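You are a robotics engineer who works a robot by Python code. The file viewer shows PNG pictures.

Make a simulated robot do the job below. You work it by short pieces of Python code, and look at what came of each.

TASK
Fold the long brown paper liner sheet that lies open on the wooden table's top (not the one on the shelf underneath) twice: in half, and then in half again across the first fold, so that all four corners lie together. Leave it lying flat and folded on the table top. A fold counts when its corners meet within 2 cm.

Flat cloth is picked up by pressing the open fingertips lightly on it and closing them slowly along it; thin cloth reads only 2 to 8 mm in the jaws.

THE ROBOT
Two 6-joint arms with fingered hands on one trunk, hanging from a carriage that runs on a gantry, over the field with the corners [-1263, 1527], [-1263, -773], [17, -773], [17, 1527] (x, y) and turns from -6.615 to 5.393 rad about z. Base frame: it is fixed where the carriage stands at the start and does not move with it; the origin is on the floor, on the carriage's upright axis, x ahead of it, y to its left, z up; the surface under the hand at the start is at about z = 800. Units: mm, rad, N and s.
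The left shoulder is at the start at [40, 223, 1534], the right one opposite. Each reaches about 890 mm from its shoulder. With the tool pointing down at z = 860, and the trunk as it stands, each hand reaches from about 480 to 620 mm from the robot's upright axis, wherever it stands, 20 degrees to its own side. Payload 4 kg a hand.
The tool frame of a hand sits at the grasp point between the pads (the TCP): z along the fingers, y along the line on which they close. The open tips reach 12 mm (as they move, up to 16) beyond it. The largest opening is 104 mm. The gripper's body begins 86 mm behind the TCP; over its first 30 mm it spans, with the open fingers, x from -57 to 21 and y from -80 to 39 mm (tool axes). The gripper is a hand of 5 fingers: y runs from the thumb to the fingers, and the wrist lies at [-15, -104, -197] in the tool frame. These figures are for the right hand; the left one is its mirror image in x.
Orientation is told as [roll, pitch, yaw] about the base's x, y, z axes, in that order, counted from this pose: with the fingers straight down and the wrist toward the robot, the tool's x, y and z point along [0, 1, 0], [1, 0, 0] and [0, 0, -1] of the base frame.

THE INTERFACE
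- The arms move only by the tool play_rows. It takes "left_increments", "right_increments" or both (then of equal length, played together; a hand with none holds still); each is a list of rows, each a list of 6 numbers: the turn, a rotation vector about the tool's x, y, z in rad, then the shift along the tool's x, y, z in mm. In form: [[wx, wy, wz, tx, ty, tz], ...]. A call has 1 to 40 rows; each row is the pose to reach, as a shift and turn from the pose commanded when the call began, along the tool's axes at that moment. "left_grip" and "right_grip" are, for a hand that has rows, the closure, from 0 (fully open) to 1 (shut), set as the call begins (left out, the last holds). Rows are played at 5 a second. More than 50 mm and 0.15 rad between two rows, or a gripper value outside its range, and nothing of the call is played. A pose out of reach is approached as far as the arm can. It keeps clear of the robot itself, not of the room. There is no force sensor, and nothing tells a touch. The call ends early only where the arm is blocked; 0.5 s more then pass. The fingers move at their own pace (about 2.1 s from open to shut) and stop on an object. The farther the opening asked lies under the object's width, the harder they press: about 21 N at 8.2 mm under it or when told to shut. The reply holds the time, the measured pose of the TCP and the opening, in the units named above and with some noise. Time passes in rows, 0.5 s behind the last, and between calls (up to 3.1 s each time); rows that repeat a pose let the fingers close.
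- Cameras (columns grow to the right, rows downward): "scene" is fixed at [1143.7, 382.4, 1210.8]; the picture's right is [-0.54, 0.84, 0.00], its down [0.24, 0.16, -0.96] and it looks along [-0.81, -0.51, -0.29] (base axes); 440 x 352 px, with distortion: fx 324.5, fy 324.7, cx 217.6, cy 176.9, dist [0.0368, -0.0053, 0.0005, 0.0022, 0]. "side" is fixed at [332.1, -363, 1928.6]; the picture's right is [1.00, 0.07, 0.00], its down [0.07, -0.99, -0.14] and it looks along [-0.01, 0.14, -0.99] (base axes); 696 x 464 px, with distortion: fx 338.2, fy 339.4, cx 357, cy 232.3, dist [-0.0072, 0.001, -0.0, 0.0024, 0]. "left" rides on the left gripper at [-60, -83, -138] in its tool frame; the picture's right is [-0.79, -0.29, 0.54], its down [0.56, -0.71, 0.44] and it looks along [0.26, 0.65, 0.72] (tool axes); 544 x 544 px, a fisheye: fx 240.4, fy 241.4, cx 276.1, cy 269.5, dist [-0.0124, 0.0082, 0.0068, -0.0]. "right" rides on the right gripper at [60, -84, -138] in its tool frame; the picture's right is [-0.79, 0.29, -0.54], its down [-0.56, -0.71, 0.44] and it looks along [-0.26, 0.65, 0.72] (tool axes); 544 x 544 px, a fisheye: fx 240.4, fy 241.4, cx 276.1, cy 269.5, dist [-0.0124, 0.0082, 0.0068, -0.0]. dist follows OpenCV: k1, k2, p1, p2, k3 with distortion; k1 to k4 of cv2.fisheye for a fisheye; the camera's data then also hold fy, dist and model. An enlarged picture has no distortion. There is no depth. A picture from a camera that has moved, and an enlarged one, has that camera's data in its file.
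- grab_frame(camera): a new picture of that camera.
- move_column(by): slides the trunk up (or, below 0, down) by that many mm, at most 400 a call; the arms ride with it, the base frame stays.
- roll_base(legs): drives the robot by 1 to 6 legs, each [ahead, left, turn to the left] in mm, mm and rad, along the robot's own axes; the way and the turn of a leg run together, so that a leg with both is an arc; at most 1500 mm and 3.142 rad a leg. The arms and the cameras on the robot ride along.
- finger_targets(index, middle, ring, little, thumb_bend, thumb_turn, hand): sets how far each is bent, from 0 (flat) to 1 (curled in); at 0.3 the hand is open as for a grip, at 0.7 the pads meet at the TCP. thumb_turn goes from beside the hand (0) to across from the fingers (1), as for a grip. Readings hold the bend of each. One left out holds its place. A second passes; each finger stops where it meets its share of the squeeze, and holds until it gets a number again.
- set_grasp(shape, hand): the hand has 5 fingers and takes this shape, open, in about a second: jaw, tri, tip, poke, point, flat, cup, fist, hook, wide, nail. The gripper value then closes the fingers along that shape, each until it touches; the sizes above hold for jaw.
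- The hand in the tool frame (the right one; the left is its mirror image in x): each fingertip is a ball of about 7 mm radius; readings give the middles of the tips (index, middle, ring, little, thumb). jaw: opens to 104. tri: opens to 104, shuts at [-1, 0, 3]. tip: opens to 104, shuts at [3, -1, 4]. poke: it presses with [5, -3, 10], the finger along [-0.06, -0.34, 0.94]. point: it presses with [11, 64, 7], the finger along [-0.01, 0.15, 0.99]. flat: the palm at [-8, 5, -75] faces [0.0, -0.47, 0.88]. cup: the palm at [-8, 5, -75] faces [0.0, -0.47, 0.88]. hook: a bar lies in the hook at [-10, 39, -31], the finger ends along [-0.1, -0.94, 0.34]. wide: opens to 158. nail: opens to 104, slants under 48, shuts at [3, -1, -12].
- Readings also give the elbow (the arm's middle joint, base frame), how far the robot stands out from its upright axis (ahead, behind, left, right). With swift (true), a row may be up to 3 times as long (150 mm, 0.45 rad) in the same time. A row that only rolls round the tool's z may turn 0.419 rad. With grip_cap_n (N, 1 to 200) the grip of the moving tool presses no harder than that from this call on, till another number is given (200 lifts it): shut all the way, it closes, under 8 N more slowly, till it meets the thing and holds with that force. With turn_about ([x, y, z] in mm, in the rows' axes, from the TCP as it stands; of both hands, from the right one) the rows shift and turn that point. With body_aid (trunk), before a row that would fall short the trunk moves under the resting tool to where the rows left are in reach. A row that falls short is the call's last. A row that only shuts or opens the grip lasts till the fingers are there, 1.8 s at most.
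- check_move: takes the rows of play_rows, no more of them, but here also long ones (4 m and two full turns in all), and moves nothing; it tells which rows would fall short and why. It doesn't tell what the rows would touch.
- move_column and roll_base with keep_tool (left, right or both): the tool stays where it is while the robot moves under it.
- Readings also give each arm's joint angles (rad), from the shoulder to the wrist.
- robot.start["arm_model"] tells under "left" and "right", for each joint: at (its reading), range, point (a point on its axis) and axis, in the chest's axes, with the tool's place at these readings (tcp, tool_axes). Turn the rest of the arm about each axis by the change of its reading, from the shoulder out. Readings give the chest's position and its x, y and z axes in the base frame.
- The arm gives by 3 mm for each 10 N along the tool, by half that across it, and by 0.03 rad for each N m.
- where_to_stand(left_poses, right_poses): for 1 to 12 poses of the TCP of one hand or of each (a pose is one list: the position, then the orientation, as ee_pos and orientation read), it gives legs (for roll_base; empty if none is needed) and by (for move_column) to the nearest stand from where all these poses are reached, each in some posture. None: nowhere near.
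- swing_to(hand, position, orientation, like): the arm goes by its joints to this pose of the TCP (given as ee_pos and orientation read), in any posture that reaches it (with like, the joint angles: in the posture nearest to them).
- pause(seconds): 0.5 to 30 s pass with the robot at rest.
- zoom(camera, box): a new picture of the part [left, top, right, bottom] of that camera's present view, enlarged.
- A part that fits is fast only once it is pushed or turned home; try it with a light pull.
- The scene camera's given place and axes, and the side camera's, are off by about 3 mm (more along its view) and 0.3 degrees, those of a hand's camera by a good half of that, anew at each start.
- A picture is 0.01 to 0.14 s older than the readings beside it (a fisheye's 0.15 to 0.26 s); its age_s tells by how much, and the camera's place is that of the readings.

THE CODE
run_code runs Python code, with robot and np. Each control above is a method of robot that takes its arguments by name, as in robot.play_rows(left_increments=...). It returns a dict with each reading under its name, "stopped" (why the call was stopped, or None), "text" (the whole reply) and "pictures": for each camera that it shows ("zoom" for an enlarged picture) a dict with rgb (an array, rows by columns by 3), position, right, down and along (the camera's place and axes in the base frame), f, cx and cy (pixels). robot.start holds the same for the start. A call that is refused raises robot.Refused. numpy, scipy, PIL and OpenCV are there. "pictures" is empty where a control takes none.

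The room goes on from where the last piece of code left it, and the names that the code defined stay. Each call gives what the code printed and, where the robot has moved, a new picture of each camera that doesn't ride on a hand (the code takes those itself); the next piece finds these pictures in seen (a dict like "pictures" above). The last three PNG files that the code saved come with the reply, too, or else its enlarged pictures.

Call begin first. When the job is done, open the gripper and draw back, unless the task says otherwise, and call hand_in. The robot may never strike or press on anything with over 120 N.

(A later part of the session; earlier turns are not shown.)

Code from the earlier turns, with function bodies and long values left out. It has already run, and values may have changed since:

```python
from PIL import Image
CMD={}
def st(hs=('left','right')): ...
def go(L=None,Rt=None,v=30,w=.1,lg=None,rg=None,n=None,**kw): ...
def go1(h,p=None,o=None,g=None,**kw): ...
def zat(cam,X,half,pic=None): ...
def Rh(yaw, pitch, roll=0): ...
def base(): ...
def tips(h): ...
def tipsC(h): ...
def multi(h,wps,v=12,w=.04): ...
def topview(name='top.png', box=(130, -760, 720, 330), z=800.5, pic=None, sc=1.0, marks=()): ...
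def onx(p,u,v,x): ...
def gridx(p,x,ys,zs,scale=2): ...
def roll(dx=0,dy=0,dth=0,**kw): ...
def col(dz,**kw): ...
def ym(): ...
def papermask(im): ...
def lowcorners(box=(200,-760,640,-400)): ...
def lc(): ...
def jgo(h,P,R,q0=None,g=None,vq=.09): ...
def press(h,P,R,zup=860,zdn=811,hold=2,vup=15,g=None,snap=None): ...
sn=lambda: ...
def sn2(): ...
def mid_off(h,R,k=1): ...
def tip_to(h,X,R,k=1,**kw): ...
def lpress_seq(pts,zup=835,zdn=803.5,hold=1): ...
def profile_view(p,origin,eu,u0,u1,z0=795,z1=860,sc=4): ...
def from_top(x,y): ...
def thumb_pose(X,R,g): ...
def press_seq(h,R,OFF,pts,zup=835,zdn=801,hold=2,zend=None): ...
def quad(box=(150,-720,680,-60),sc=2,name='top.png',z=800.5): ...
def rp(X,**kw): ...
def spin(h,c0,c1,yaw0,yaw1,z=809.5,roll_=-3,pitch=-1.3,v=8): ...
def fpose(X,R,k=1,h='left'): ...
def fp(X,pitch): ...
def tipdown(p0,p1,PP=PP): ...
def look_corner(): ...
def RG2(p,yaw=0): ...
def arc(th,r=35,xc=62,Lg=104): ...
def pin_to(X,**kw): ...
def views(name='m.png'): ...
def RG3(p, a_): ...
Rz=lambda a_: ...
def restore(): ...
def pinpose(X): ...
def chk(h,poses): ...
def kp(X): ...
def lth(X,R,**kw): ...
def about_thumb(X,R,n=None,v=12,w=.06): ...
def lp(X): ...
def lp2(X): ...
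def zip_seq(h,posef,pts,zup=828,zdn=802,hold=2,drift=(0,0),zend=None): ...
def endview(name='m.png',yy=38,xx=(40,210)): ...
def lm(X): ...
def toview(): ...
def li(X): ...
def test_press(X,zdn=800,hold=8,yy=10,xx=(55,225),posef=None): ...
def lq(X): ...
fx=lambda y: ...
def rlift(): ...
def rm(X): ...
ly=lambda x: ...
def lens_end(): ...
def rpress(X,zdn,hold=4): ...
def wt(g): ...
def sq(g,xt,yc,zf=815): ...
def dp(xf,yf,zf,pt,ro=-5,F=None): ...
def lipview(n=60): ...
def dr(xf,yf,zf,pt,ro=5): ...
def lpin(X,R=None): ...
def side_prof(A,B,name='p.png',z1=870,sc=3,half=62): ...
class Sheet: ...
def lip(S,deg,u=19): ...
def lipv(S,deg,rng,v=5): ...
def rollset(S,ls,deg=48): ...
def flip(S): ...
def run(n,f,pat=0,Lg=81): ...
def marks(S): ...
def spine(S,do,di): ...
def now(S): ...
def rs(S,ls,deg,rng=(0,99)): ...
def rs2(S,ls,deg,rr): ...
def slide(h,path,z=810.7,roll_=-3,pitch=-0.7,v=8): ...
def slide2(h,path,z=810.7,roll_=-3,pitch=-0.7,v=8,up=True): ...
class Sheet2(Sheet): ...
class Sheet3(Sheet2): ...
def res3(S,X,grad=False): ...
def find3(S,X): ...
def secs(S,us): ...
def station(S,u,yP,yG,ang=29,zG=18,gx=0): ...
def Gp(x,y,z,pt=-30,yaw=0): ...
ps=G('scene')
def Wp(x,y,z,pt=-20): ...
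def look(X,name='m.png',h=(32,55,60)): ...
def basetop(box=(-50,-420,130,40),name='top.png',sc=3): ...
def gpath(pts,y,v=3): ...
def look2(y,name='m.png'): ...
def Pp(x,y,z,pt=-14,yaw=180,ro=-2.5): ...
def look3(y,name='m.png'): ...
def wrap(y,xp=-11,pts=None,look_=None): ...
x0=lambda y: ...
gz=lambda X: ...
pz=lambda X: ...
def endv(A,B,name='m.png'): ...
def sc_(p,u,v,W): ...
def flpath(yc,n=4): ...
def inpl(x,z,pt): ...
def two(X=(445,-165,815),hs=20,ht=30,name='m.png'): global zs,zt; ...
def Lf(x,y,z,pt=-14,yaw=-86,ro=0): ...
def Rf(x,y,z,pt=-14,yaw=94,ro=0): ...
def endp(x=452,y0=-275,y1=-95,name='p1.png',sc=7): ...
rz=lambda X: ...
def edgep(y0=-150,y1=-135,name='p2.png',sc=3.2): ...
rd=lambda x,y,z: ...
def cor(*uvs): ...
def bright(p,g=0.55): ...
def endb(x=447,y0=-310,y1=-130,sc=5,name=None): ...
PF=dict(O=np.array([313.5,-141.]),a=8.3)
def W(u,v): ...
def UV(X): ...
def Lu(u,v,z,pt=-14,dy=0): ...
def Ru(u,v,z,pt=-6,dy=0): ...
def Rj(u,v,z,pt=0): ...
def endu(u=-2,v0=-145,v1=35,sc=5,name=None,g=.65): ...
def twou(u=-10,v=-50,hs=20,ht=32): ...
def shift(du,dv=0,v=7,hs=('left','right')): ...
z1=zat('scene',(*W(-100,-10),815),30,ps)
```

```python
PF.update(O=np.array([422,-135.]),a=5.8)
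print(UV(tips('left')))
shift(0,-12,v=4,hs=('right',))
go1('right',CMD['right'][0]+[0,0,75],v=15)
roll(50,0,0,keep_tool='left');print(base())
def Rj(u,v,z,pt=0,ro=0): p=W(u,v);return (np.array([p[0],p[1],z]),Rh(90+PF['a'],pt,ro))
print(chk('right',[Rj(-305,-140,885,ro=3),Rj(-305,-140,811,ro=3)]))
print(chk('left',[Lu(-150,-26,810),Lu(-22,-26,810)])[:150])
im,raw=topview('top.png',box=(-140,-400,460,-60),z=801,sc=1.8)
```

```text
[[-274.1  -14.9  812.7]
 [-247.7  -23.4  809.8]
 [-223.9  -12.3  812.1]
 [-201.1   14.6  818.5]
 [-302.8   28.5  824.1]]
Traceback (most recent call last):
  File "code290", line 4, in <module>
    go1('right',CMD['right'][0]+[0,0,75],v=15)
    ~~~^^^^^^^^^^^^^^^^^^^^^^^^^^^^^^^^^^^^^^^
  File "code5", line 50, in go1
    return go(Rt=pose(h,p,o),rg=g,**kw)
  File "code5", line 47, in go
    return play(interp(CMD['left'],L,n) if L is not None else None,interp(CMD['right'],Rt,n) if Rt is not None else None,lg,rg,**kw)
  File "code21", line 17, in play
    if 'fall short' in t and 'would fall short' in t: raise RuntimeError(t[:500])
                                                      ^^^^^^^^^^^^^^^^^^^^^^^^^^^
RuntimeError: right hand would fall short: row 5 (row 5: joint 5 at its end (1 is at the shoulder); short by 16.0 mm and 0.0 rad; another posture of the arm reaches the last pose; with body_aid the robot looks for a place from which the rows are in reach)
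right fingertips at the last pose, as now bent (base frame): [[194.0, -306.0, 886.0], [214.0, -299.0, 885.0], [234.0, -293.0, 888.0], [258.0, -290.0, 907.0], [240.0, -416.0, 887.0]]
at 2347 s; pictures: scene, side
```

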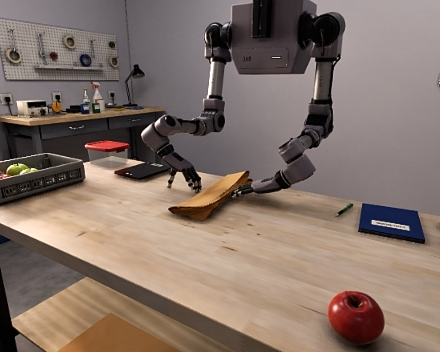

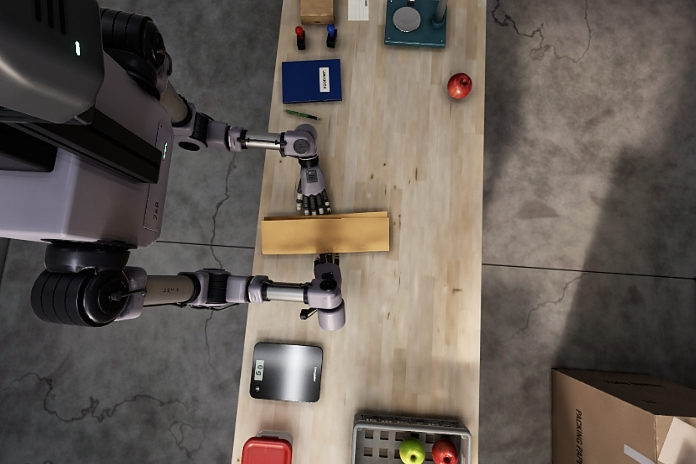

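```python
def Rj(u,v,z,pt=0,ro=0,dy=0): p=W(u,v);return (np.array([p[0],p[1],z]),Rh(90+PF['a']+dy,pt,ro))
go1('right',CMD['right'][0]+[-10,-10,70],Rh(88,0,0),v=15)
for dy in (0,-10,-20):
    print(dy,chk('right',[Rj(-300,-140,875,ro=3,dy=dy),Rj(-300,-140,811,ro=3,dy=dy)])[:130])
print(chk('left',[Lu(-150,-26,810),Lu(-60,-26,810),Lu(-22,-26,810)])[:150]);st()
```

```text
0 right hand would fall short: row 1, 2 (row 1: the arm would meet the robot's body; short by 17.0 mm and 0.017 rad; another posture
-10 right hand would fall short: row 1, 2 (row 1: the arm would meet the robot's body; short by 16.0 mm and 0.017 rad; another posture
-20 right hand would fall short: row 1, 2 (row 1: the arm would meet the robot's body; short by 19.0 mm and 0.035 rad; another posture
left hand would fall short: row 3 (row 3: the arm is stretched; short by 9.0 mm and 0.0 rad; the last pose is in reach with the trunk moved by -100.0 
left [149.9 -88.5 765.1] [ 0.003 -0.244 -1.391] w 0.0 err [-0.5 -0.1 -0.7] q [-0.223, -0.035, 0.0, 1.73, 0.855, -1.401, -1.518]
right [ 211.9 -365.9  883.9] [ 0.    -0.002  1.538] w 96.5 err [ 0.2  2.6 -0.1] q [-0.019, 0.047, 0.0, 1.979, 0.726, -1.838, -1.283]
at 2350 s; pictures: scene, side
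```

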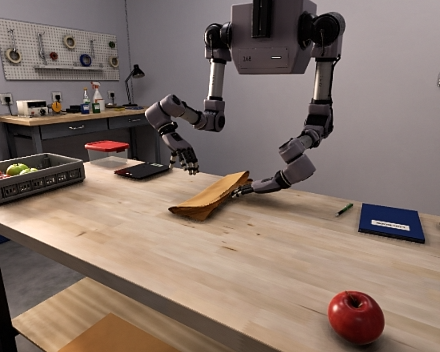

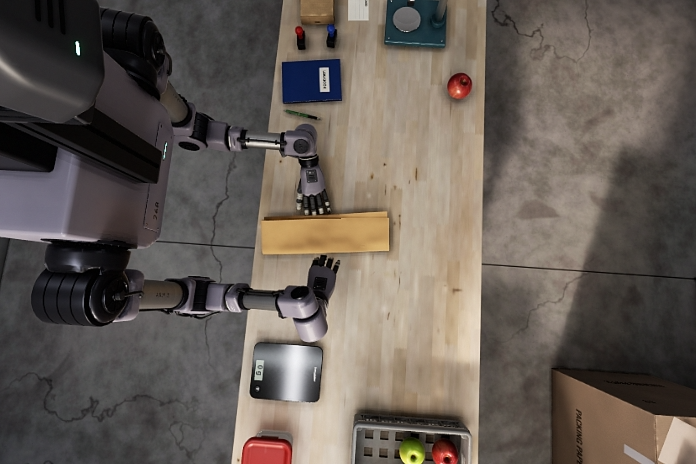

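```python
roll(35,75,0,keep_tool='left');print(base());print(UV(tips('left'))[1])
t=chk('right',[Rj(-295,-140,875,ro=3),Rj(-295,-140,811,ro=3)]);print(t[:250])
print(chk('left',[Lu(-150,-26,810),Lu(-60,-26,810),Lu(-22,-26,810)])[:150])
im,raw=topview('top.png',box=(-140,-400,460,-60),z=801,sc=1.8)
```

```text
((-137.5, -150.4, 0.013), 1371.4)
[-249.8  -26.3  809.5]
every row is in reach
right fingertips at the last pose, as now bent (base frame): [[126.0, -247.0, 808.0], [147.0, -244.0, 806.0], [168.0, -242.0, 808.0], [193.0, -243.0, 826.0], [149.0, -363.0, 809.0]]
every row is in reach
left fingertips at the last pose, as now bent (base frame): [[378.0, -154.0, 813.0], [404.0, -163.0, 809.0], [428.0, -152.0, 812
at 2354 s; pictures: scene, side, top.png
```

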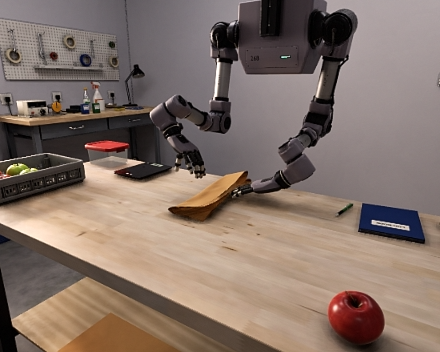

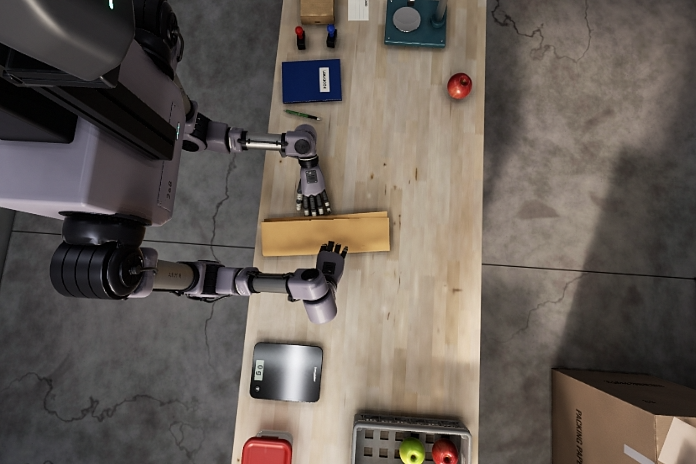

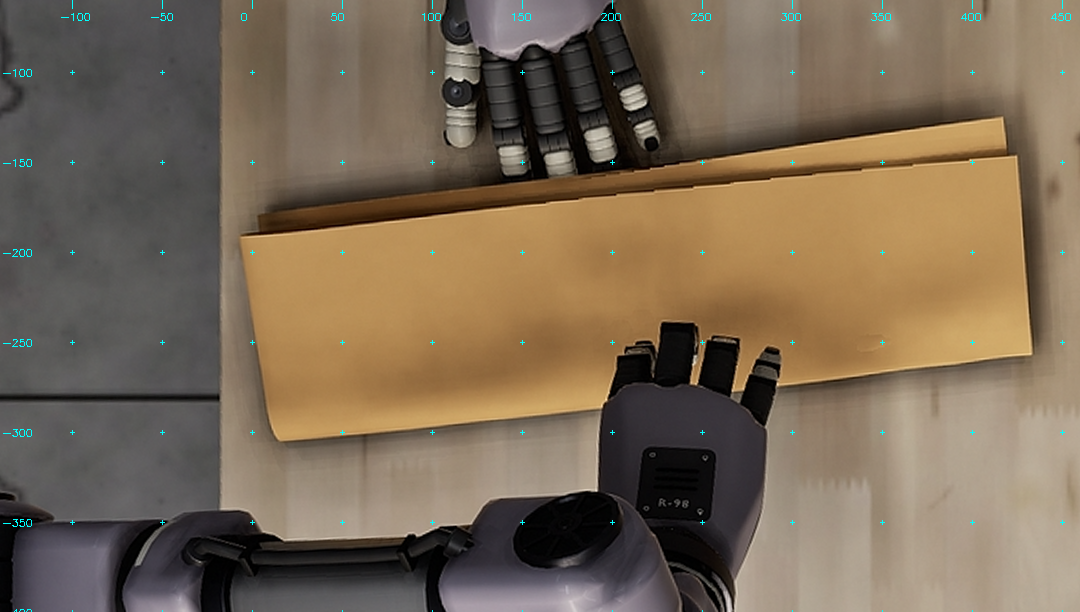

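```python
PF.update(O=np.array([422,-135.]),a=6.3)
go1('right',*Rj(-295,-142,875,ro=3),v=20)
go1('right',*Rj(-295,-142,835,ro=3),v=10)
go1('right',*Rj(-295,-142,812.3,ro=3),v=3)
print(UV(tips('right')))
go1('left',*Lu(-235,-25,810),v=3)
go1('left',*Lu(-150,-26,810),v=6)
im,raw=topview('top.png',box=(-140,-400,460,-60),z=801,sc=1.8)
z1=zat('scene',(*W(-100,-10),815),30,ps);Image.fromarray(bright(z1,.7)['rgb']).resize((880,704),Image.LANCZOS).save('p1.png')
```

```text
[[-305.8  -84.5  809.9]
 [-284.5  -82.4  807.4]
 [-262.9  -83.9  809.7]
 [-238.5  -87.6  828. ]
 [-294.5 -203.   810.1]]
at 2369 s; pictures: scene, side, top.png, p1.png
```

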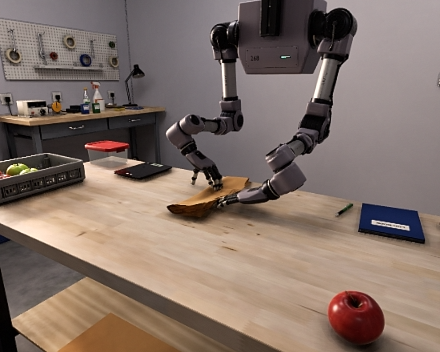

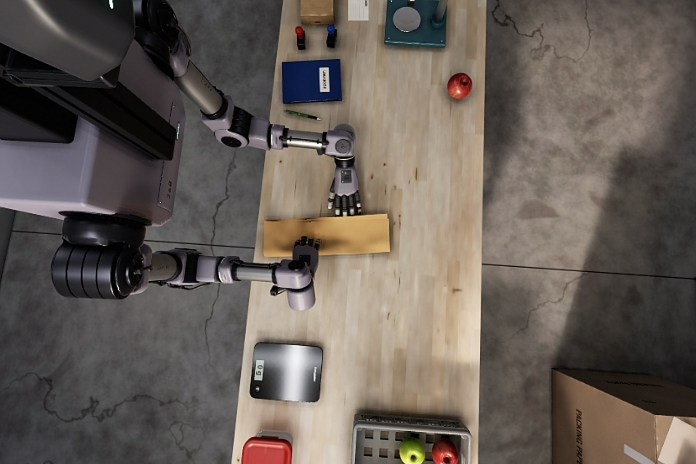

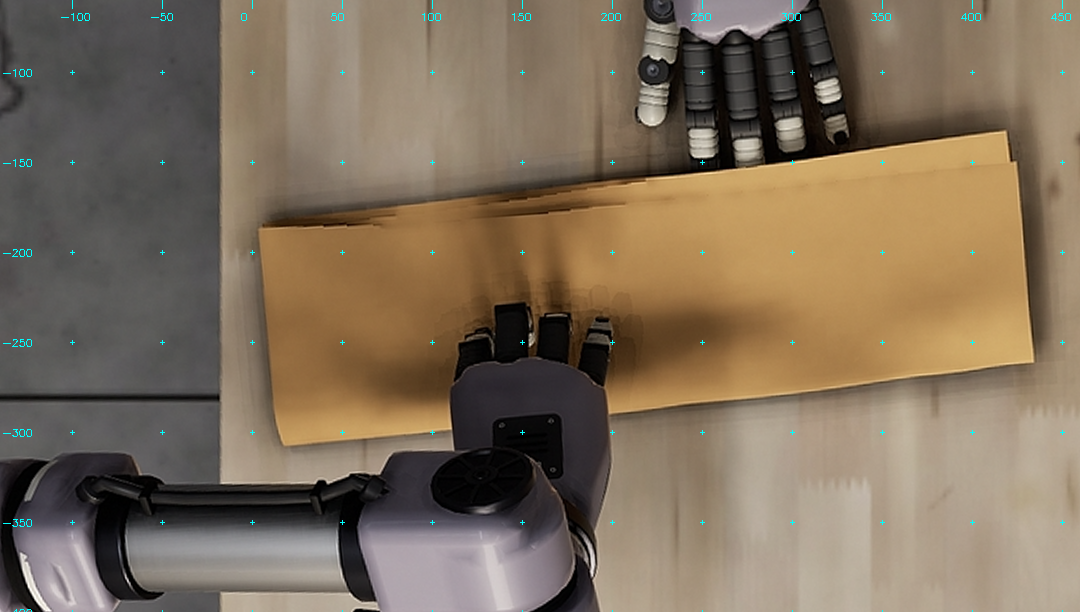

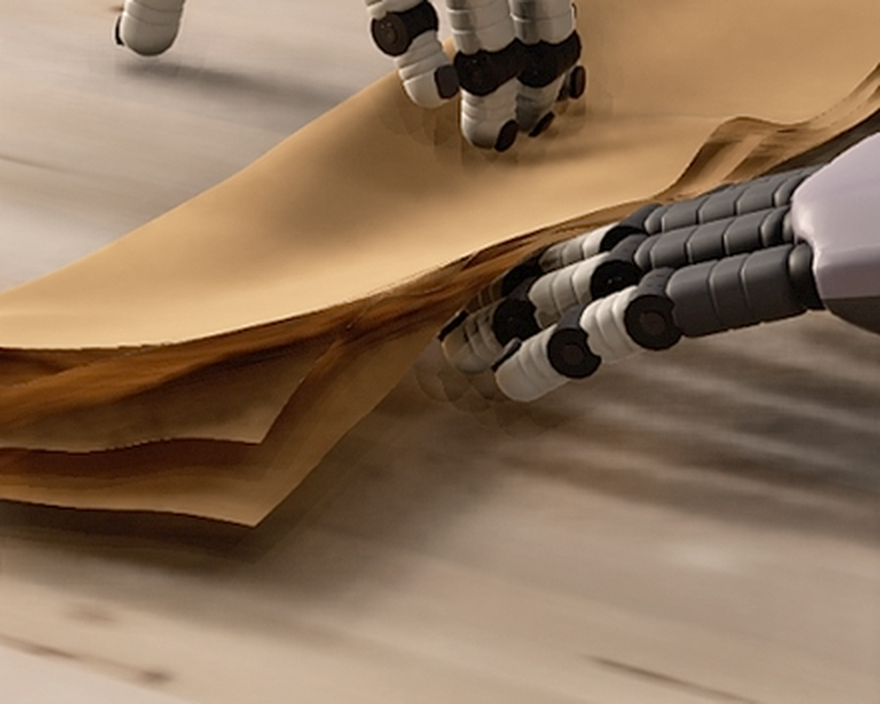

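```python
go1('left',*Lu(-24,-27,809),v=7)
print(UV(tips('left')))
ims=[endu()]
go1('right',*Rj(-295,-142,835,ro=3),v=3)
go1('right',*Rj(-295,-160,885,ro=3),v=15)
ims.append(endu())
Image.fromarray(np.vstack(ims)).save('p1.png');twou()
im,raw=topview('top.png',box=(-140,-400,460,-60),z=801,sc=1.8)
```

```text
[[-47.7 -15.8 812.5]
 [-22.3 -26.8 809.6]
 [  2.4 -17.9 812. ]
 [ 27.6   6.9 818.5]
 [-72.5  30.  824. ]]
at 2382 s; pictures: scene, side, p1.png, m.png, top.png
```

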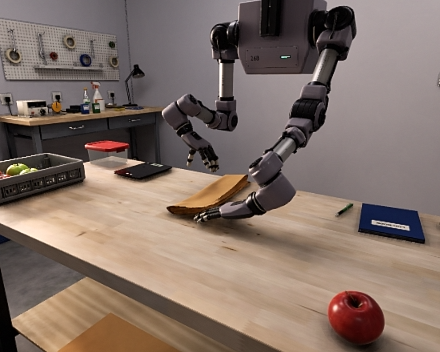

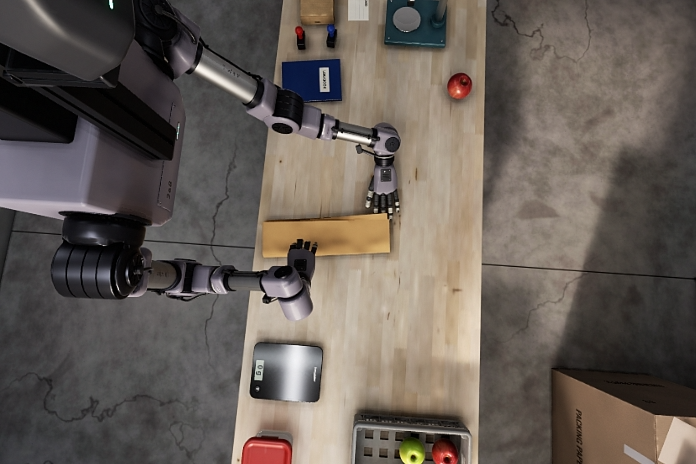

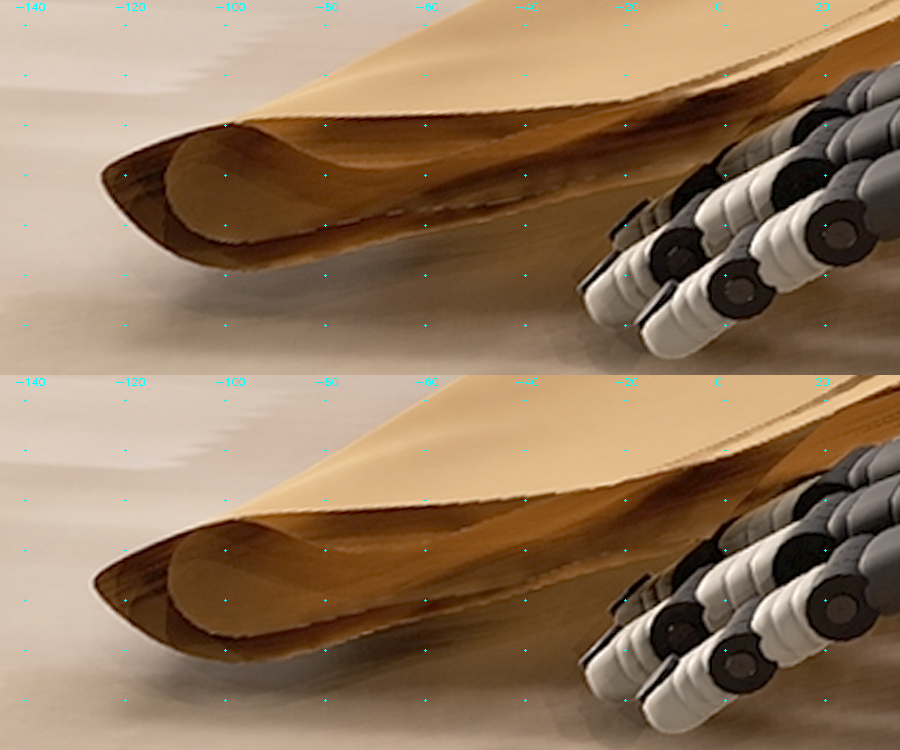

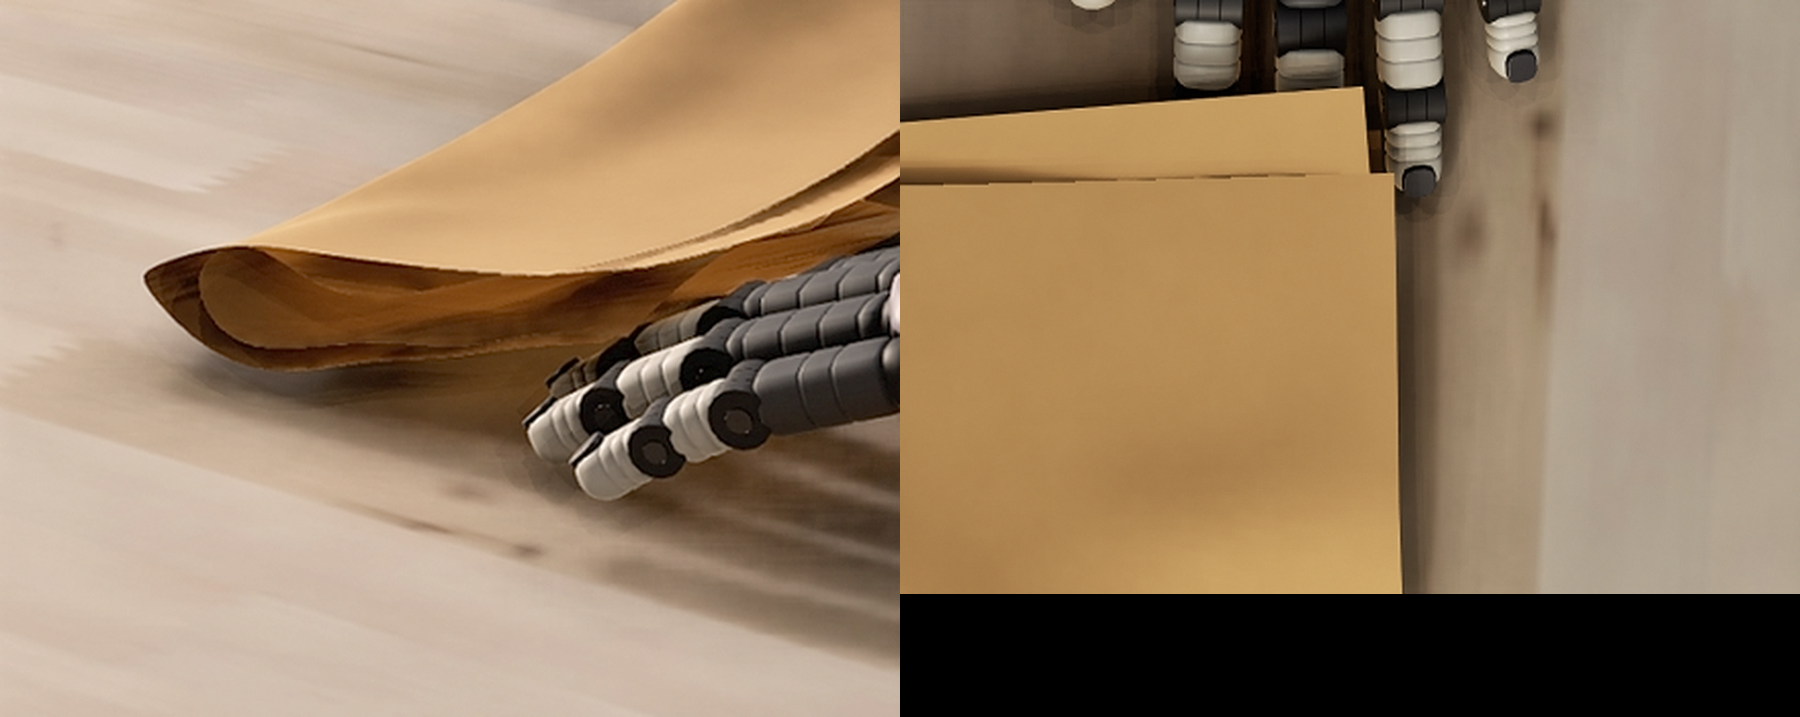

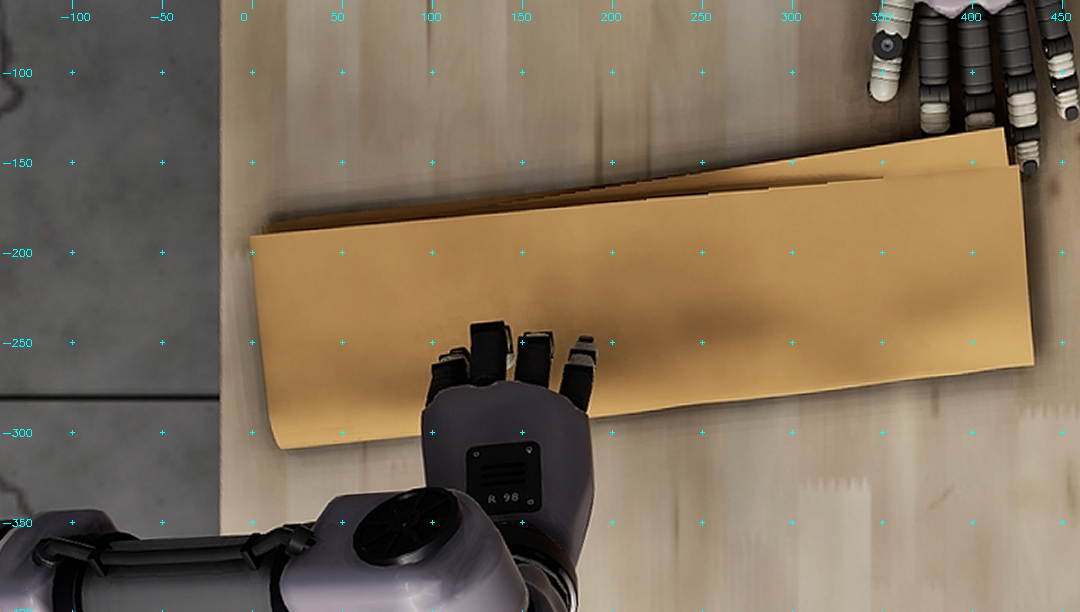

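```python
PF.update(O=np.array([421.5,-146.]),a=5.0)
print(UV(tips('left')))
print(chk('right',[Rj(-41,-100,885,ro=3),Rj(-41,-91,813,ro=3)])[:250])
print(chk('left',[Lu(-10,-12,809),Lu(-10,-6,809)])[:150])
go1('left',*Lu(-12,-13,809),v=3)
go1('right',*Rj(-41,-100,885,ro=3),v=25)
go1('right',*Rj(-41,-92,862,ro=3),v=8)
ims=[endu()]
go1('right',*Rj(-41,-92,832,ro=3),v=4)
ims.append(endu())
go1('left',*Lu(-12,-8,809),v=2)
go1('right',*Rj(-41,-92,822,ro=3),v=3)
ims.append(endu())
print(UV(tips('right')),UV(tips('left')))
Image.fromarray(np.vstack(ims)).save('p1.png');twou(v=-25,hs=13,ht=26)
```

```text
[[-45.8  -5.8 812.6]
 [-20.1 -16.2 809.9]
 [  4.4  -6.7 812.3]
 [ 28.9  18.7 818.9]
 [-71.6  39.4 824.1]]
every row is in reach
right fingertips at the last pose, as now bent (base frame): [[373.0, -183.0, 811.0], [394.0, -180.0, 809.0], [415.0, -178.0, 811.0], [440.0, -180.0, 828.0], [394.0, -299.0, 811.0]]
every row is in reach
left fingertips at the last pose, as now bent (base frame): [[387.0, -143.0, 812.0], [413.0, -153.0, 808.0], [437.0, -142.0, 811
[[ -53.   -33.3  819.5]
 [ -31.6  -33.1  818.1]
 [ -10.2  -32.8  819.4]
 [  14.1  -36.5  837.9]
 [ -42.1 -151.8  820.3]] [[-35.9   3.2 813. ]
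 [-10.5  -7.9 810.1]
 [ 14.3   0.9 812.3]
 [ 39.6  25.6 818.6]
 [-60.3  49.1 824.5]]
at 2396 s; pictures: scene, side, p1.png, m.png
```

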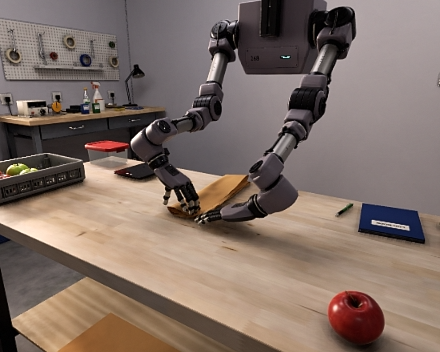

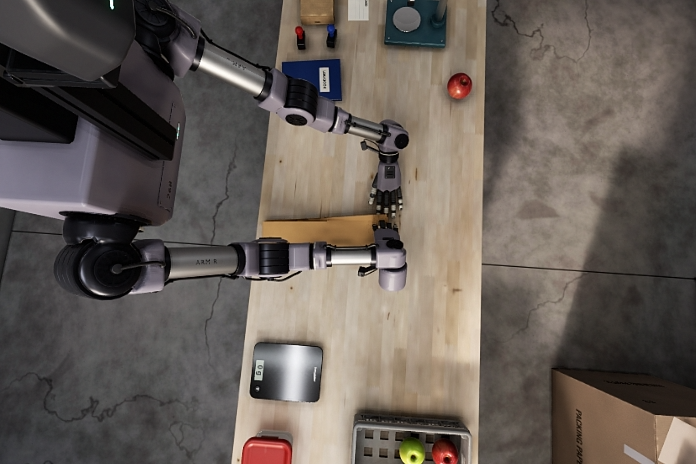

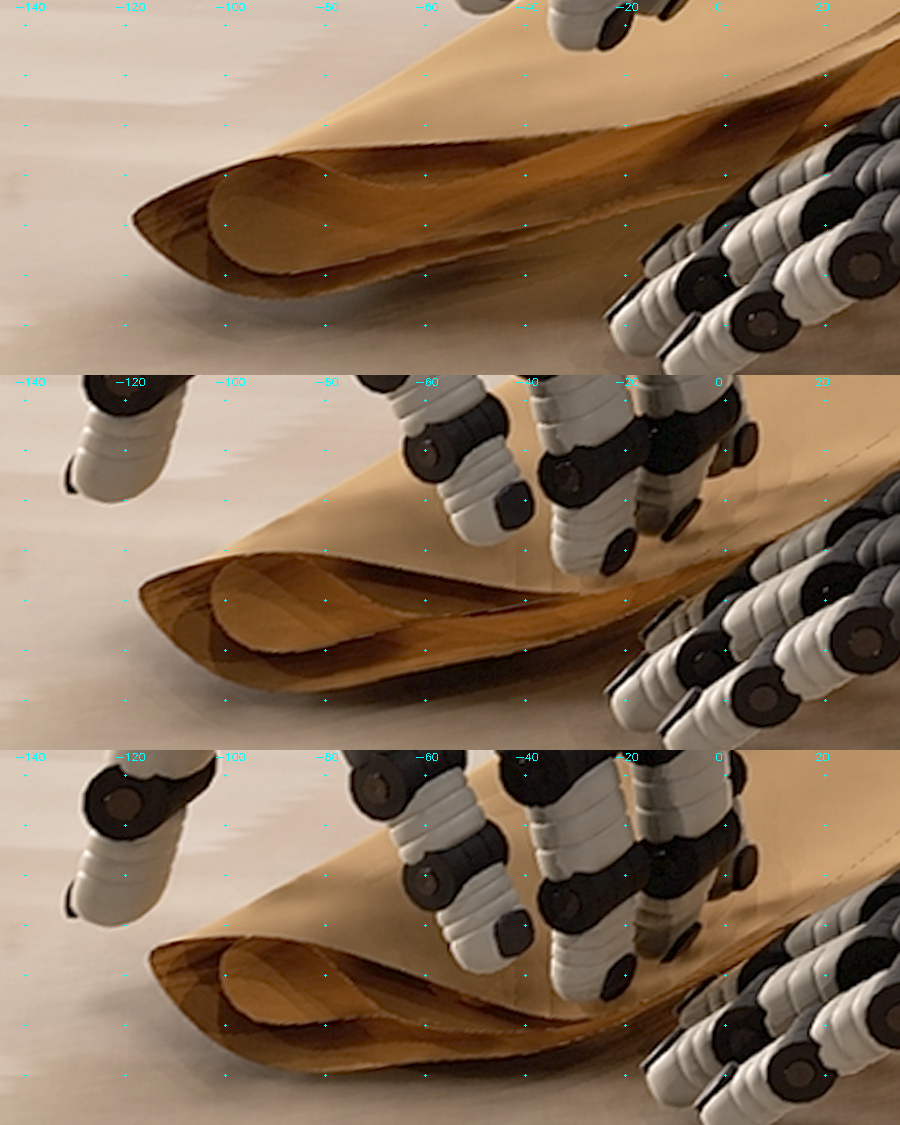

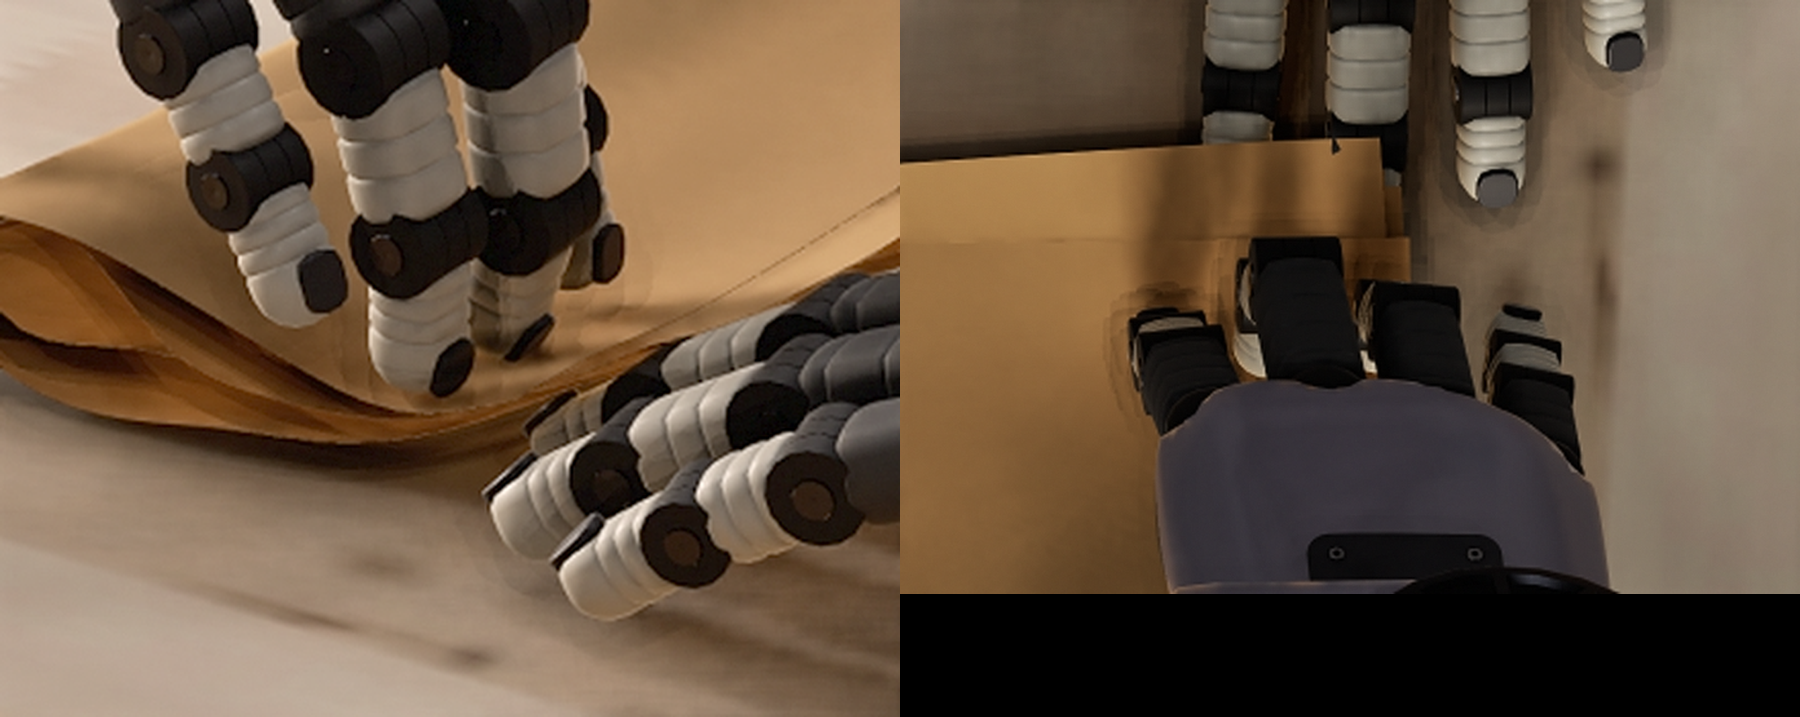

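```python
go1('right',*Rj(-41,-92,846,ro=3),v=5)
go1('right',*Rj(-40,-85,846,ro=3),v=4)
go1('right',*Rj(-40,-85,824,ro=3),v=4)
ims=[endu(v0=-75,v1=35,sc=8)]
go1('left',*Lu(-12,-5,809),v=2)
go1('right',*Rj(-40,-85,818,ro=3),v=2)
ims.append(endu(v0=-75,v1=35,sc=8))
print(UV(tips('right')),UV(tips('left')))
Image.fromarray(np.vstack(ims)).save('p1.png');twou(v=-20,hs=10,ht=20)
```

```text
[[ -50.   -25.1  815.8]
 [ -28.5  -24.9  814.4]
 [  -7.1  -24.5  815.8]
 [  17.2  -28.2  834.2]
 [ -38.9 -143.6  816.5]] [[-37.3   5.  811.5]
 [-11.9  -6.  808.6]
 [ 12.8   2.8 810.8]
 [ 38.2  27.4 817.2]
 [-61.8  50.9 823.1]]
at 2407 s; pictures: scene, side, p1.png, m.png
```

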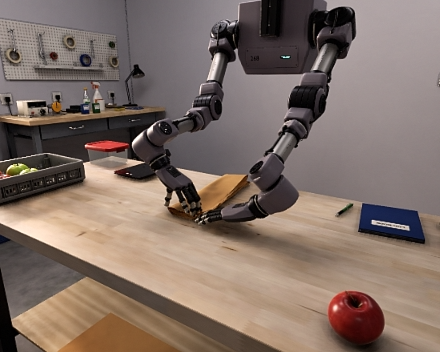

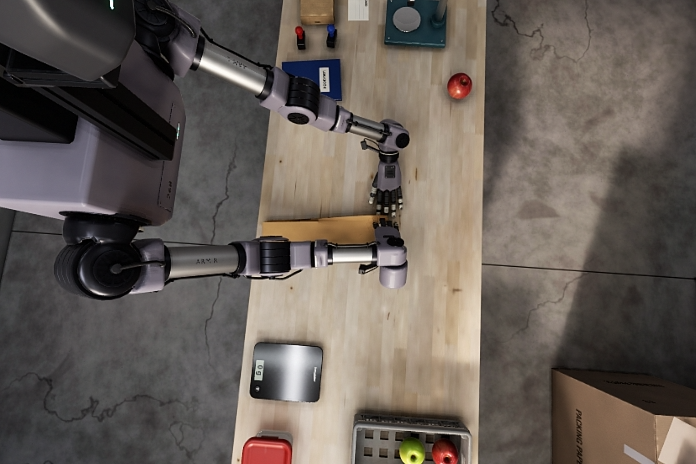

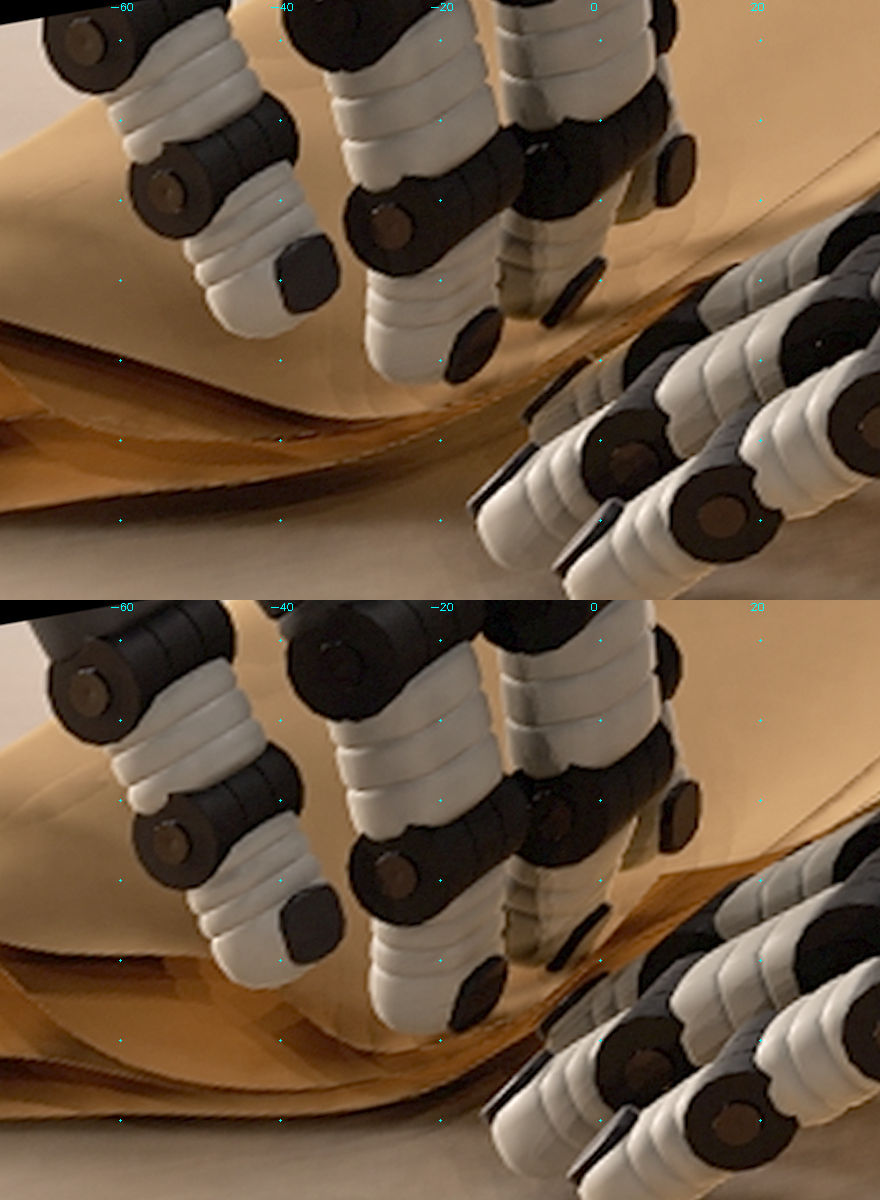

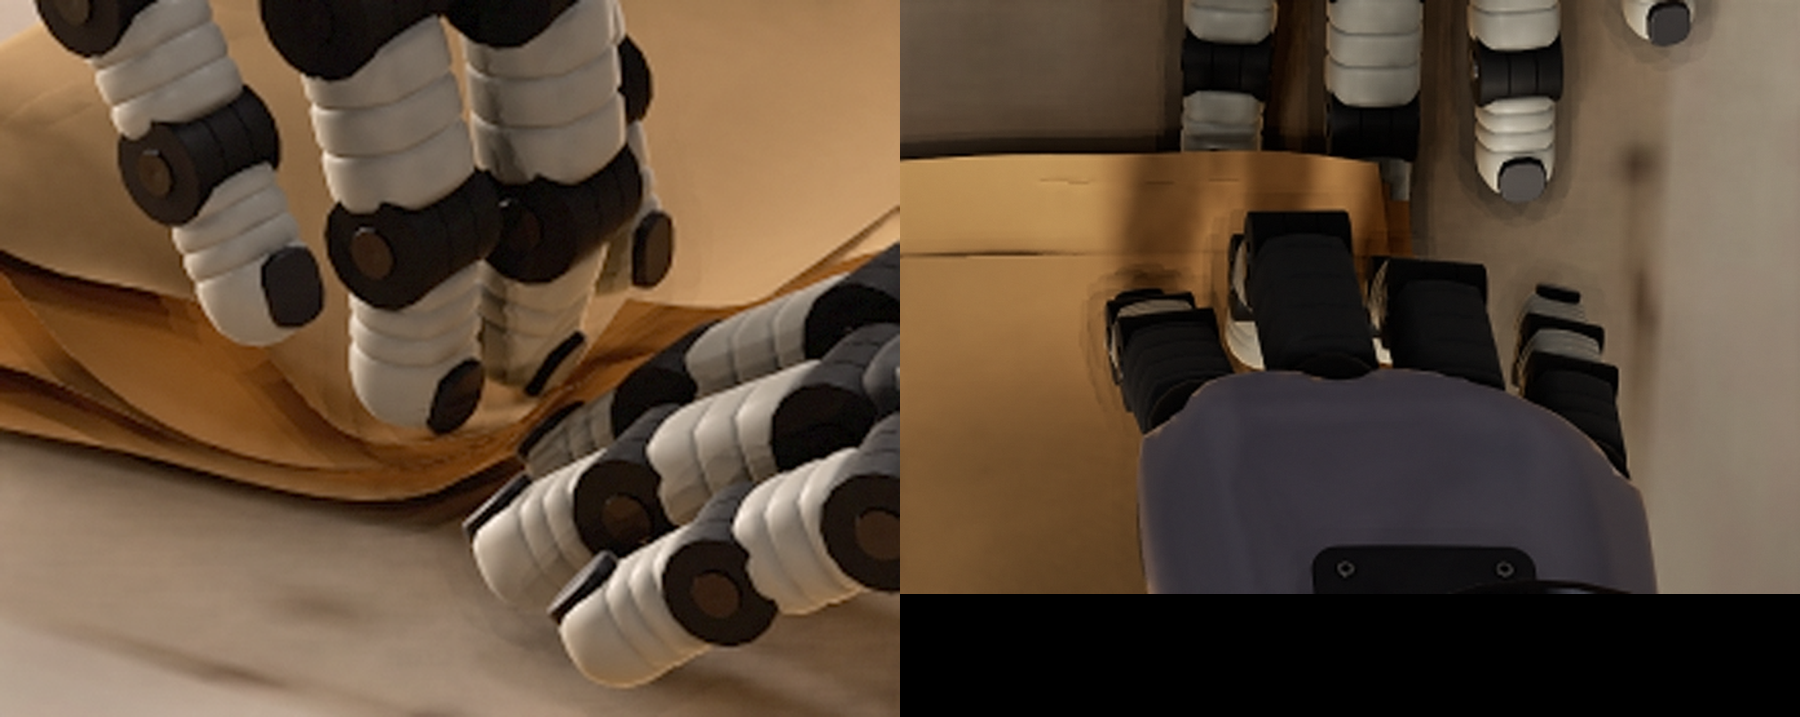

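```python
go1('right',*Rj(-40,-85,813.5,ro=3),v=1.5)
ims=[endu(v0=-75,v1=35,sc=8)]
go1('left',*Lu(-11,-8.5,809.5),v=1.5)
ims.append(endu(v0=-75,v1=35,sc=8))
print(UV(tips('right')),UV(tips('left')))
Image.fromarray(np.vstack(ims)).save('p1.png');twou(v=-40,hs=18,ht=20)
```

```text
[[ -49.4  -27.   815.8]
 [ -27.9  -26.8  814.5]
 [  -7.   -27.5  816.5]
 [  17.7  -30.3  834.5]
 [ -38.2 -145.5  815. ]] [[-33.8   5.3 812. ]
 [ -8.8  -7.3 806.9]
 [ 15.8   0.8 812.1]
 [ 41.2  25.4 818.5]
 [-58.7  49.  824.7]]
at 2414 s; pictures: scene, side, p1.png, m.png
```

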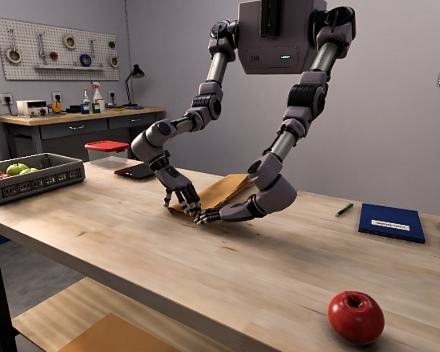

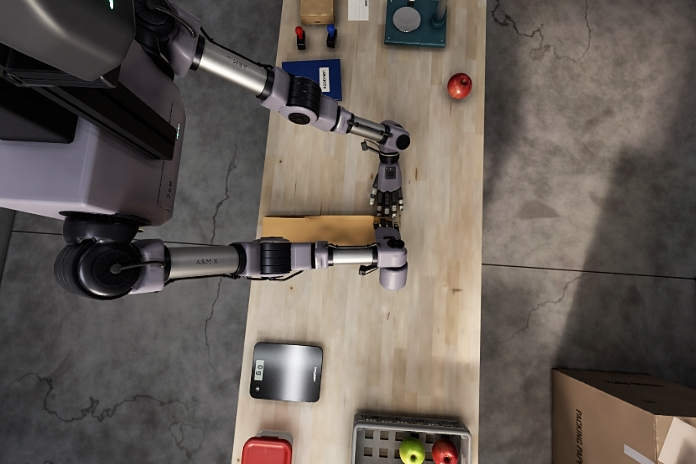

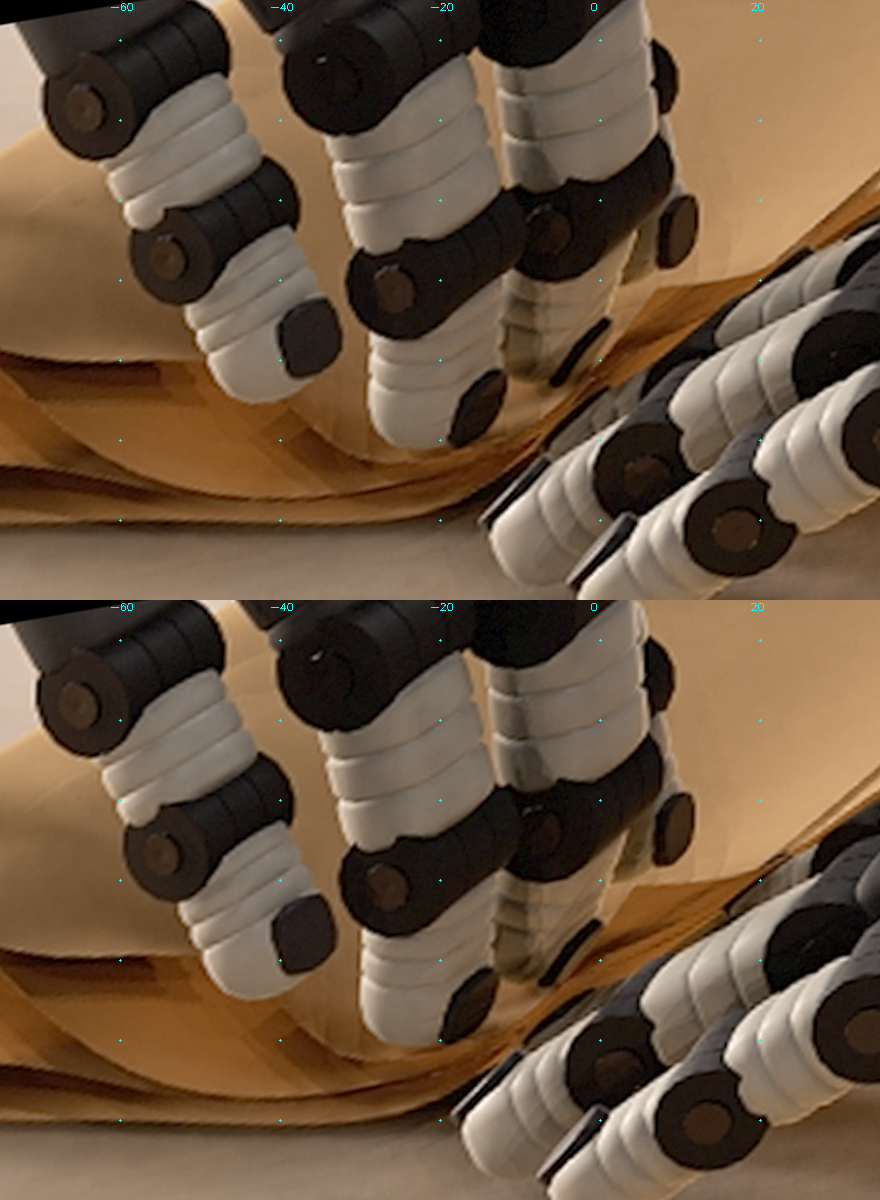

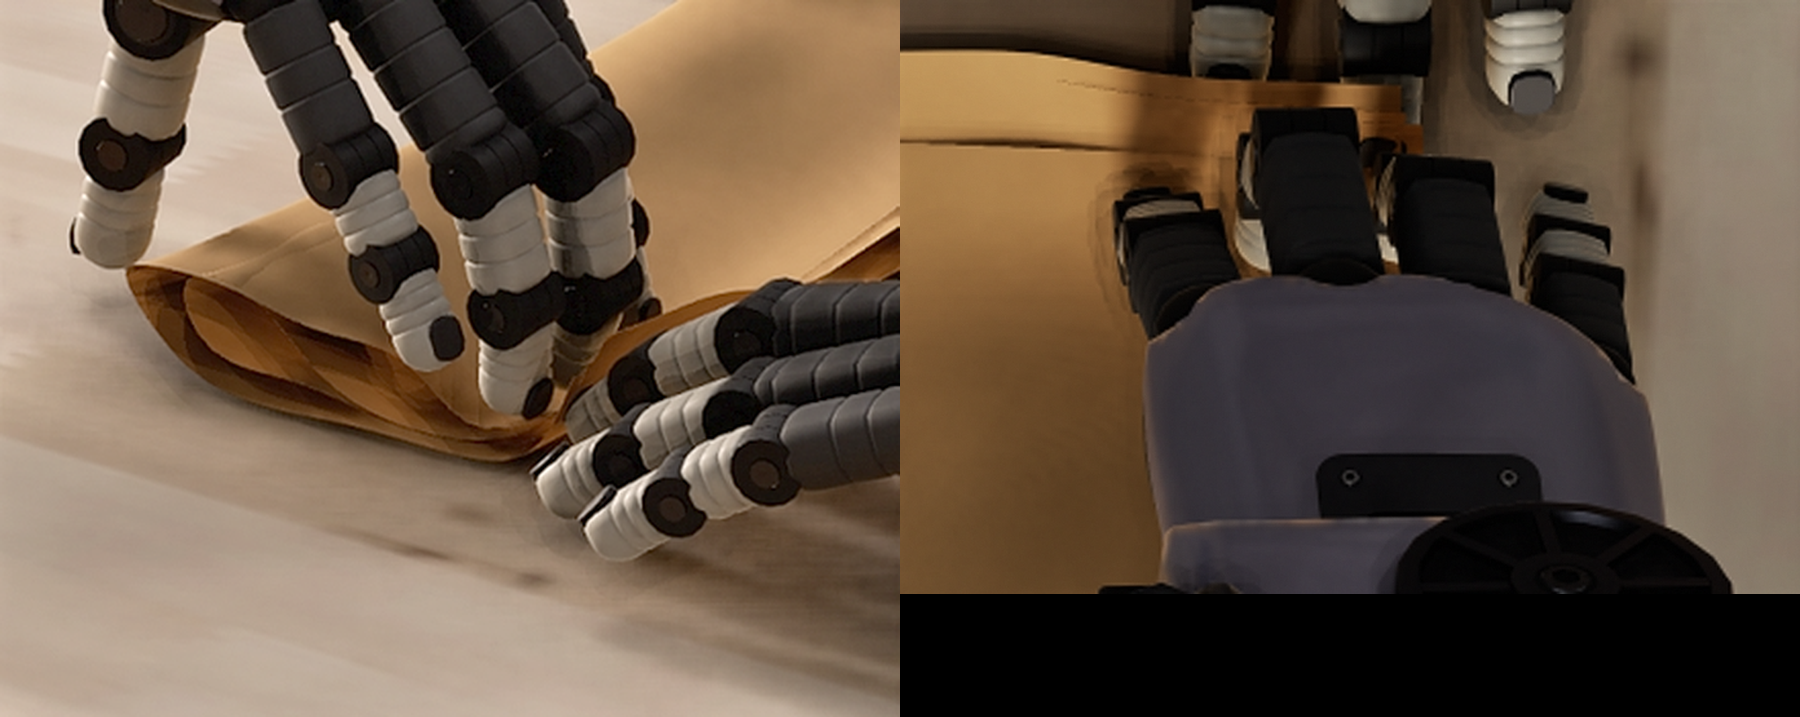

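```python
go(L=Lu(-11,-3,809.5),Rt=Rj(-40,-87,824,ro=3),v=3)
go1('right',*Rj(-40,-90,850,ro=3),v=5)
ims=[endu()]
go1('right',*Rj(-60,-170,890,ro=3),v=15)
go1('left',*Lu(-11,25,809.5),v=4)
go1('left',*Lu(-30,130,880),v=25)
ims.append(endu())
Image.fromarray(np.vstack(ims)).save('p1.png');twou()
im,raw=topview('top.png',box=(-140,-400,460,-60),z=801,sc=1.8)
```

```text
at 2428 s; pictures: scene, side, p1.png, m.png, top.png
```

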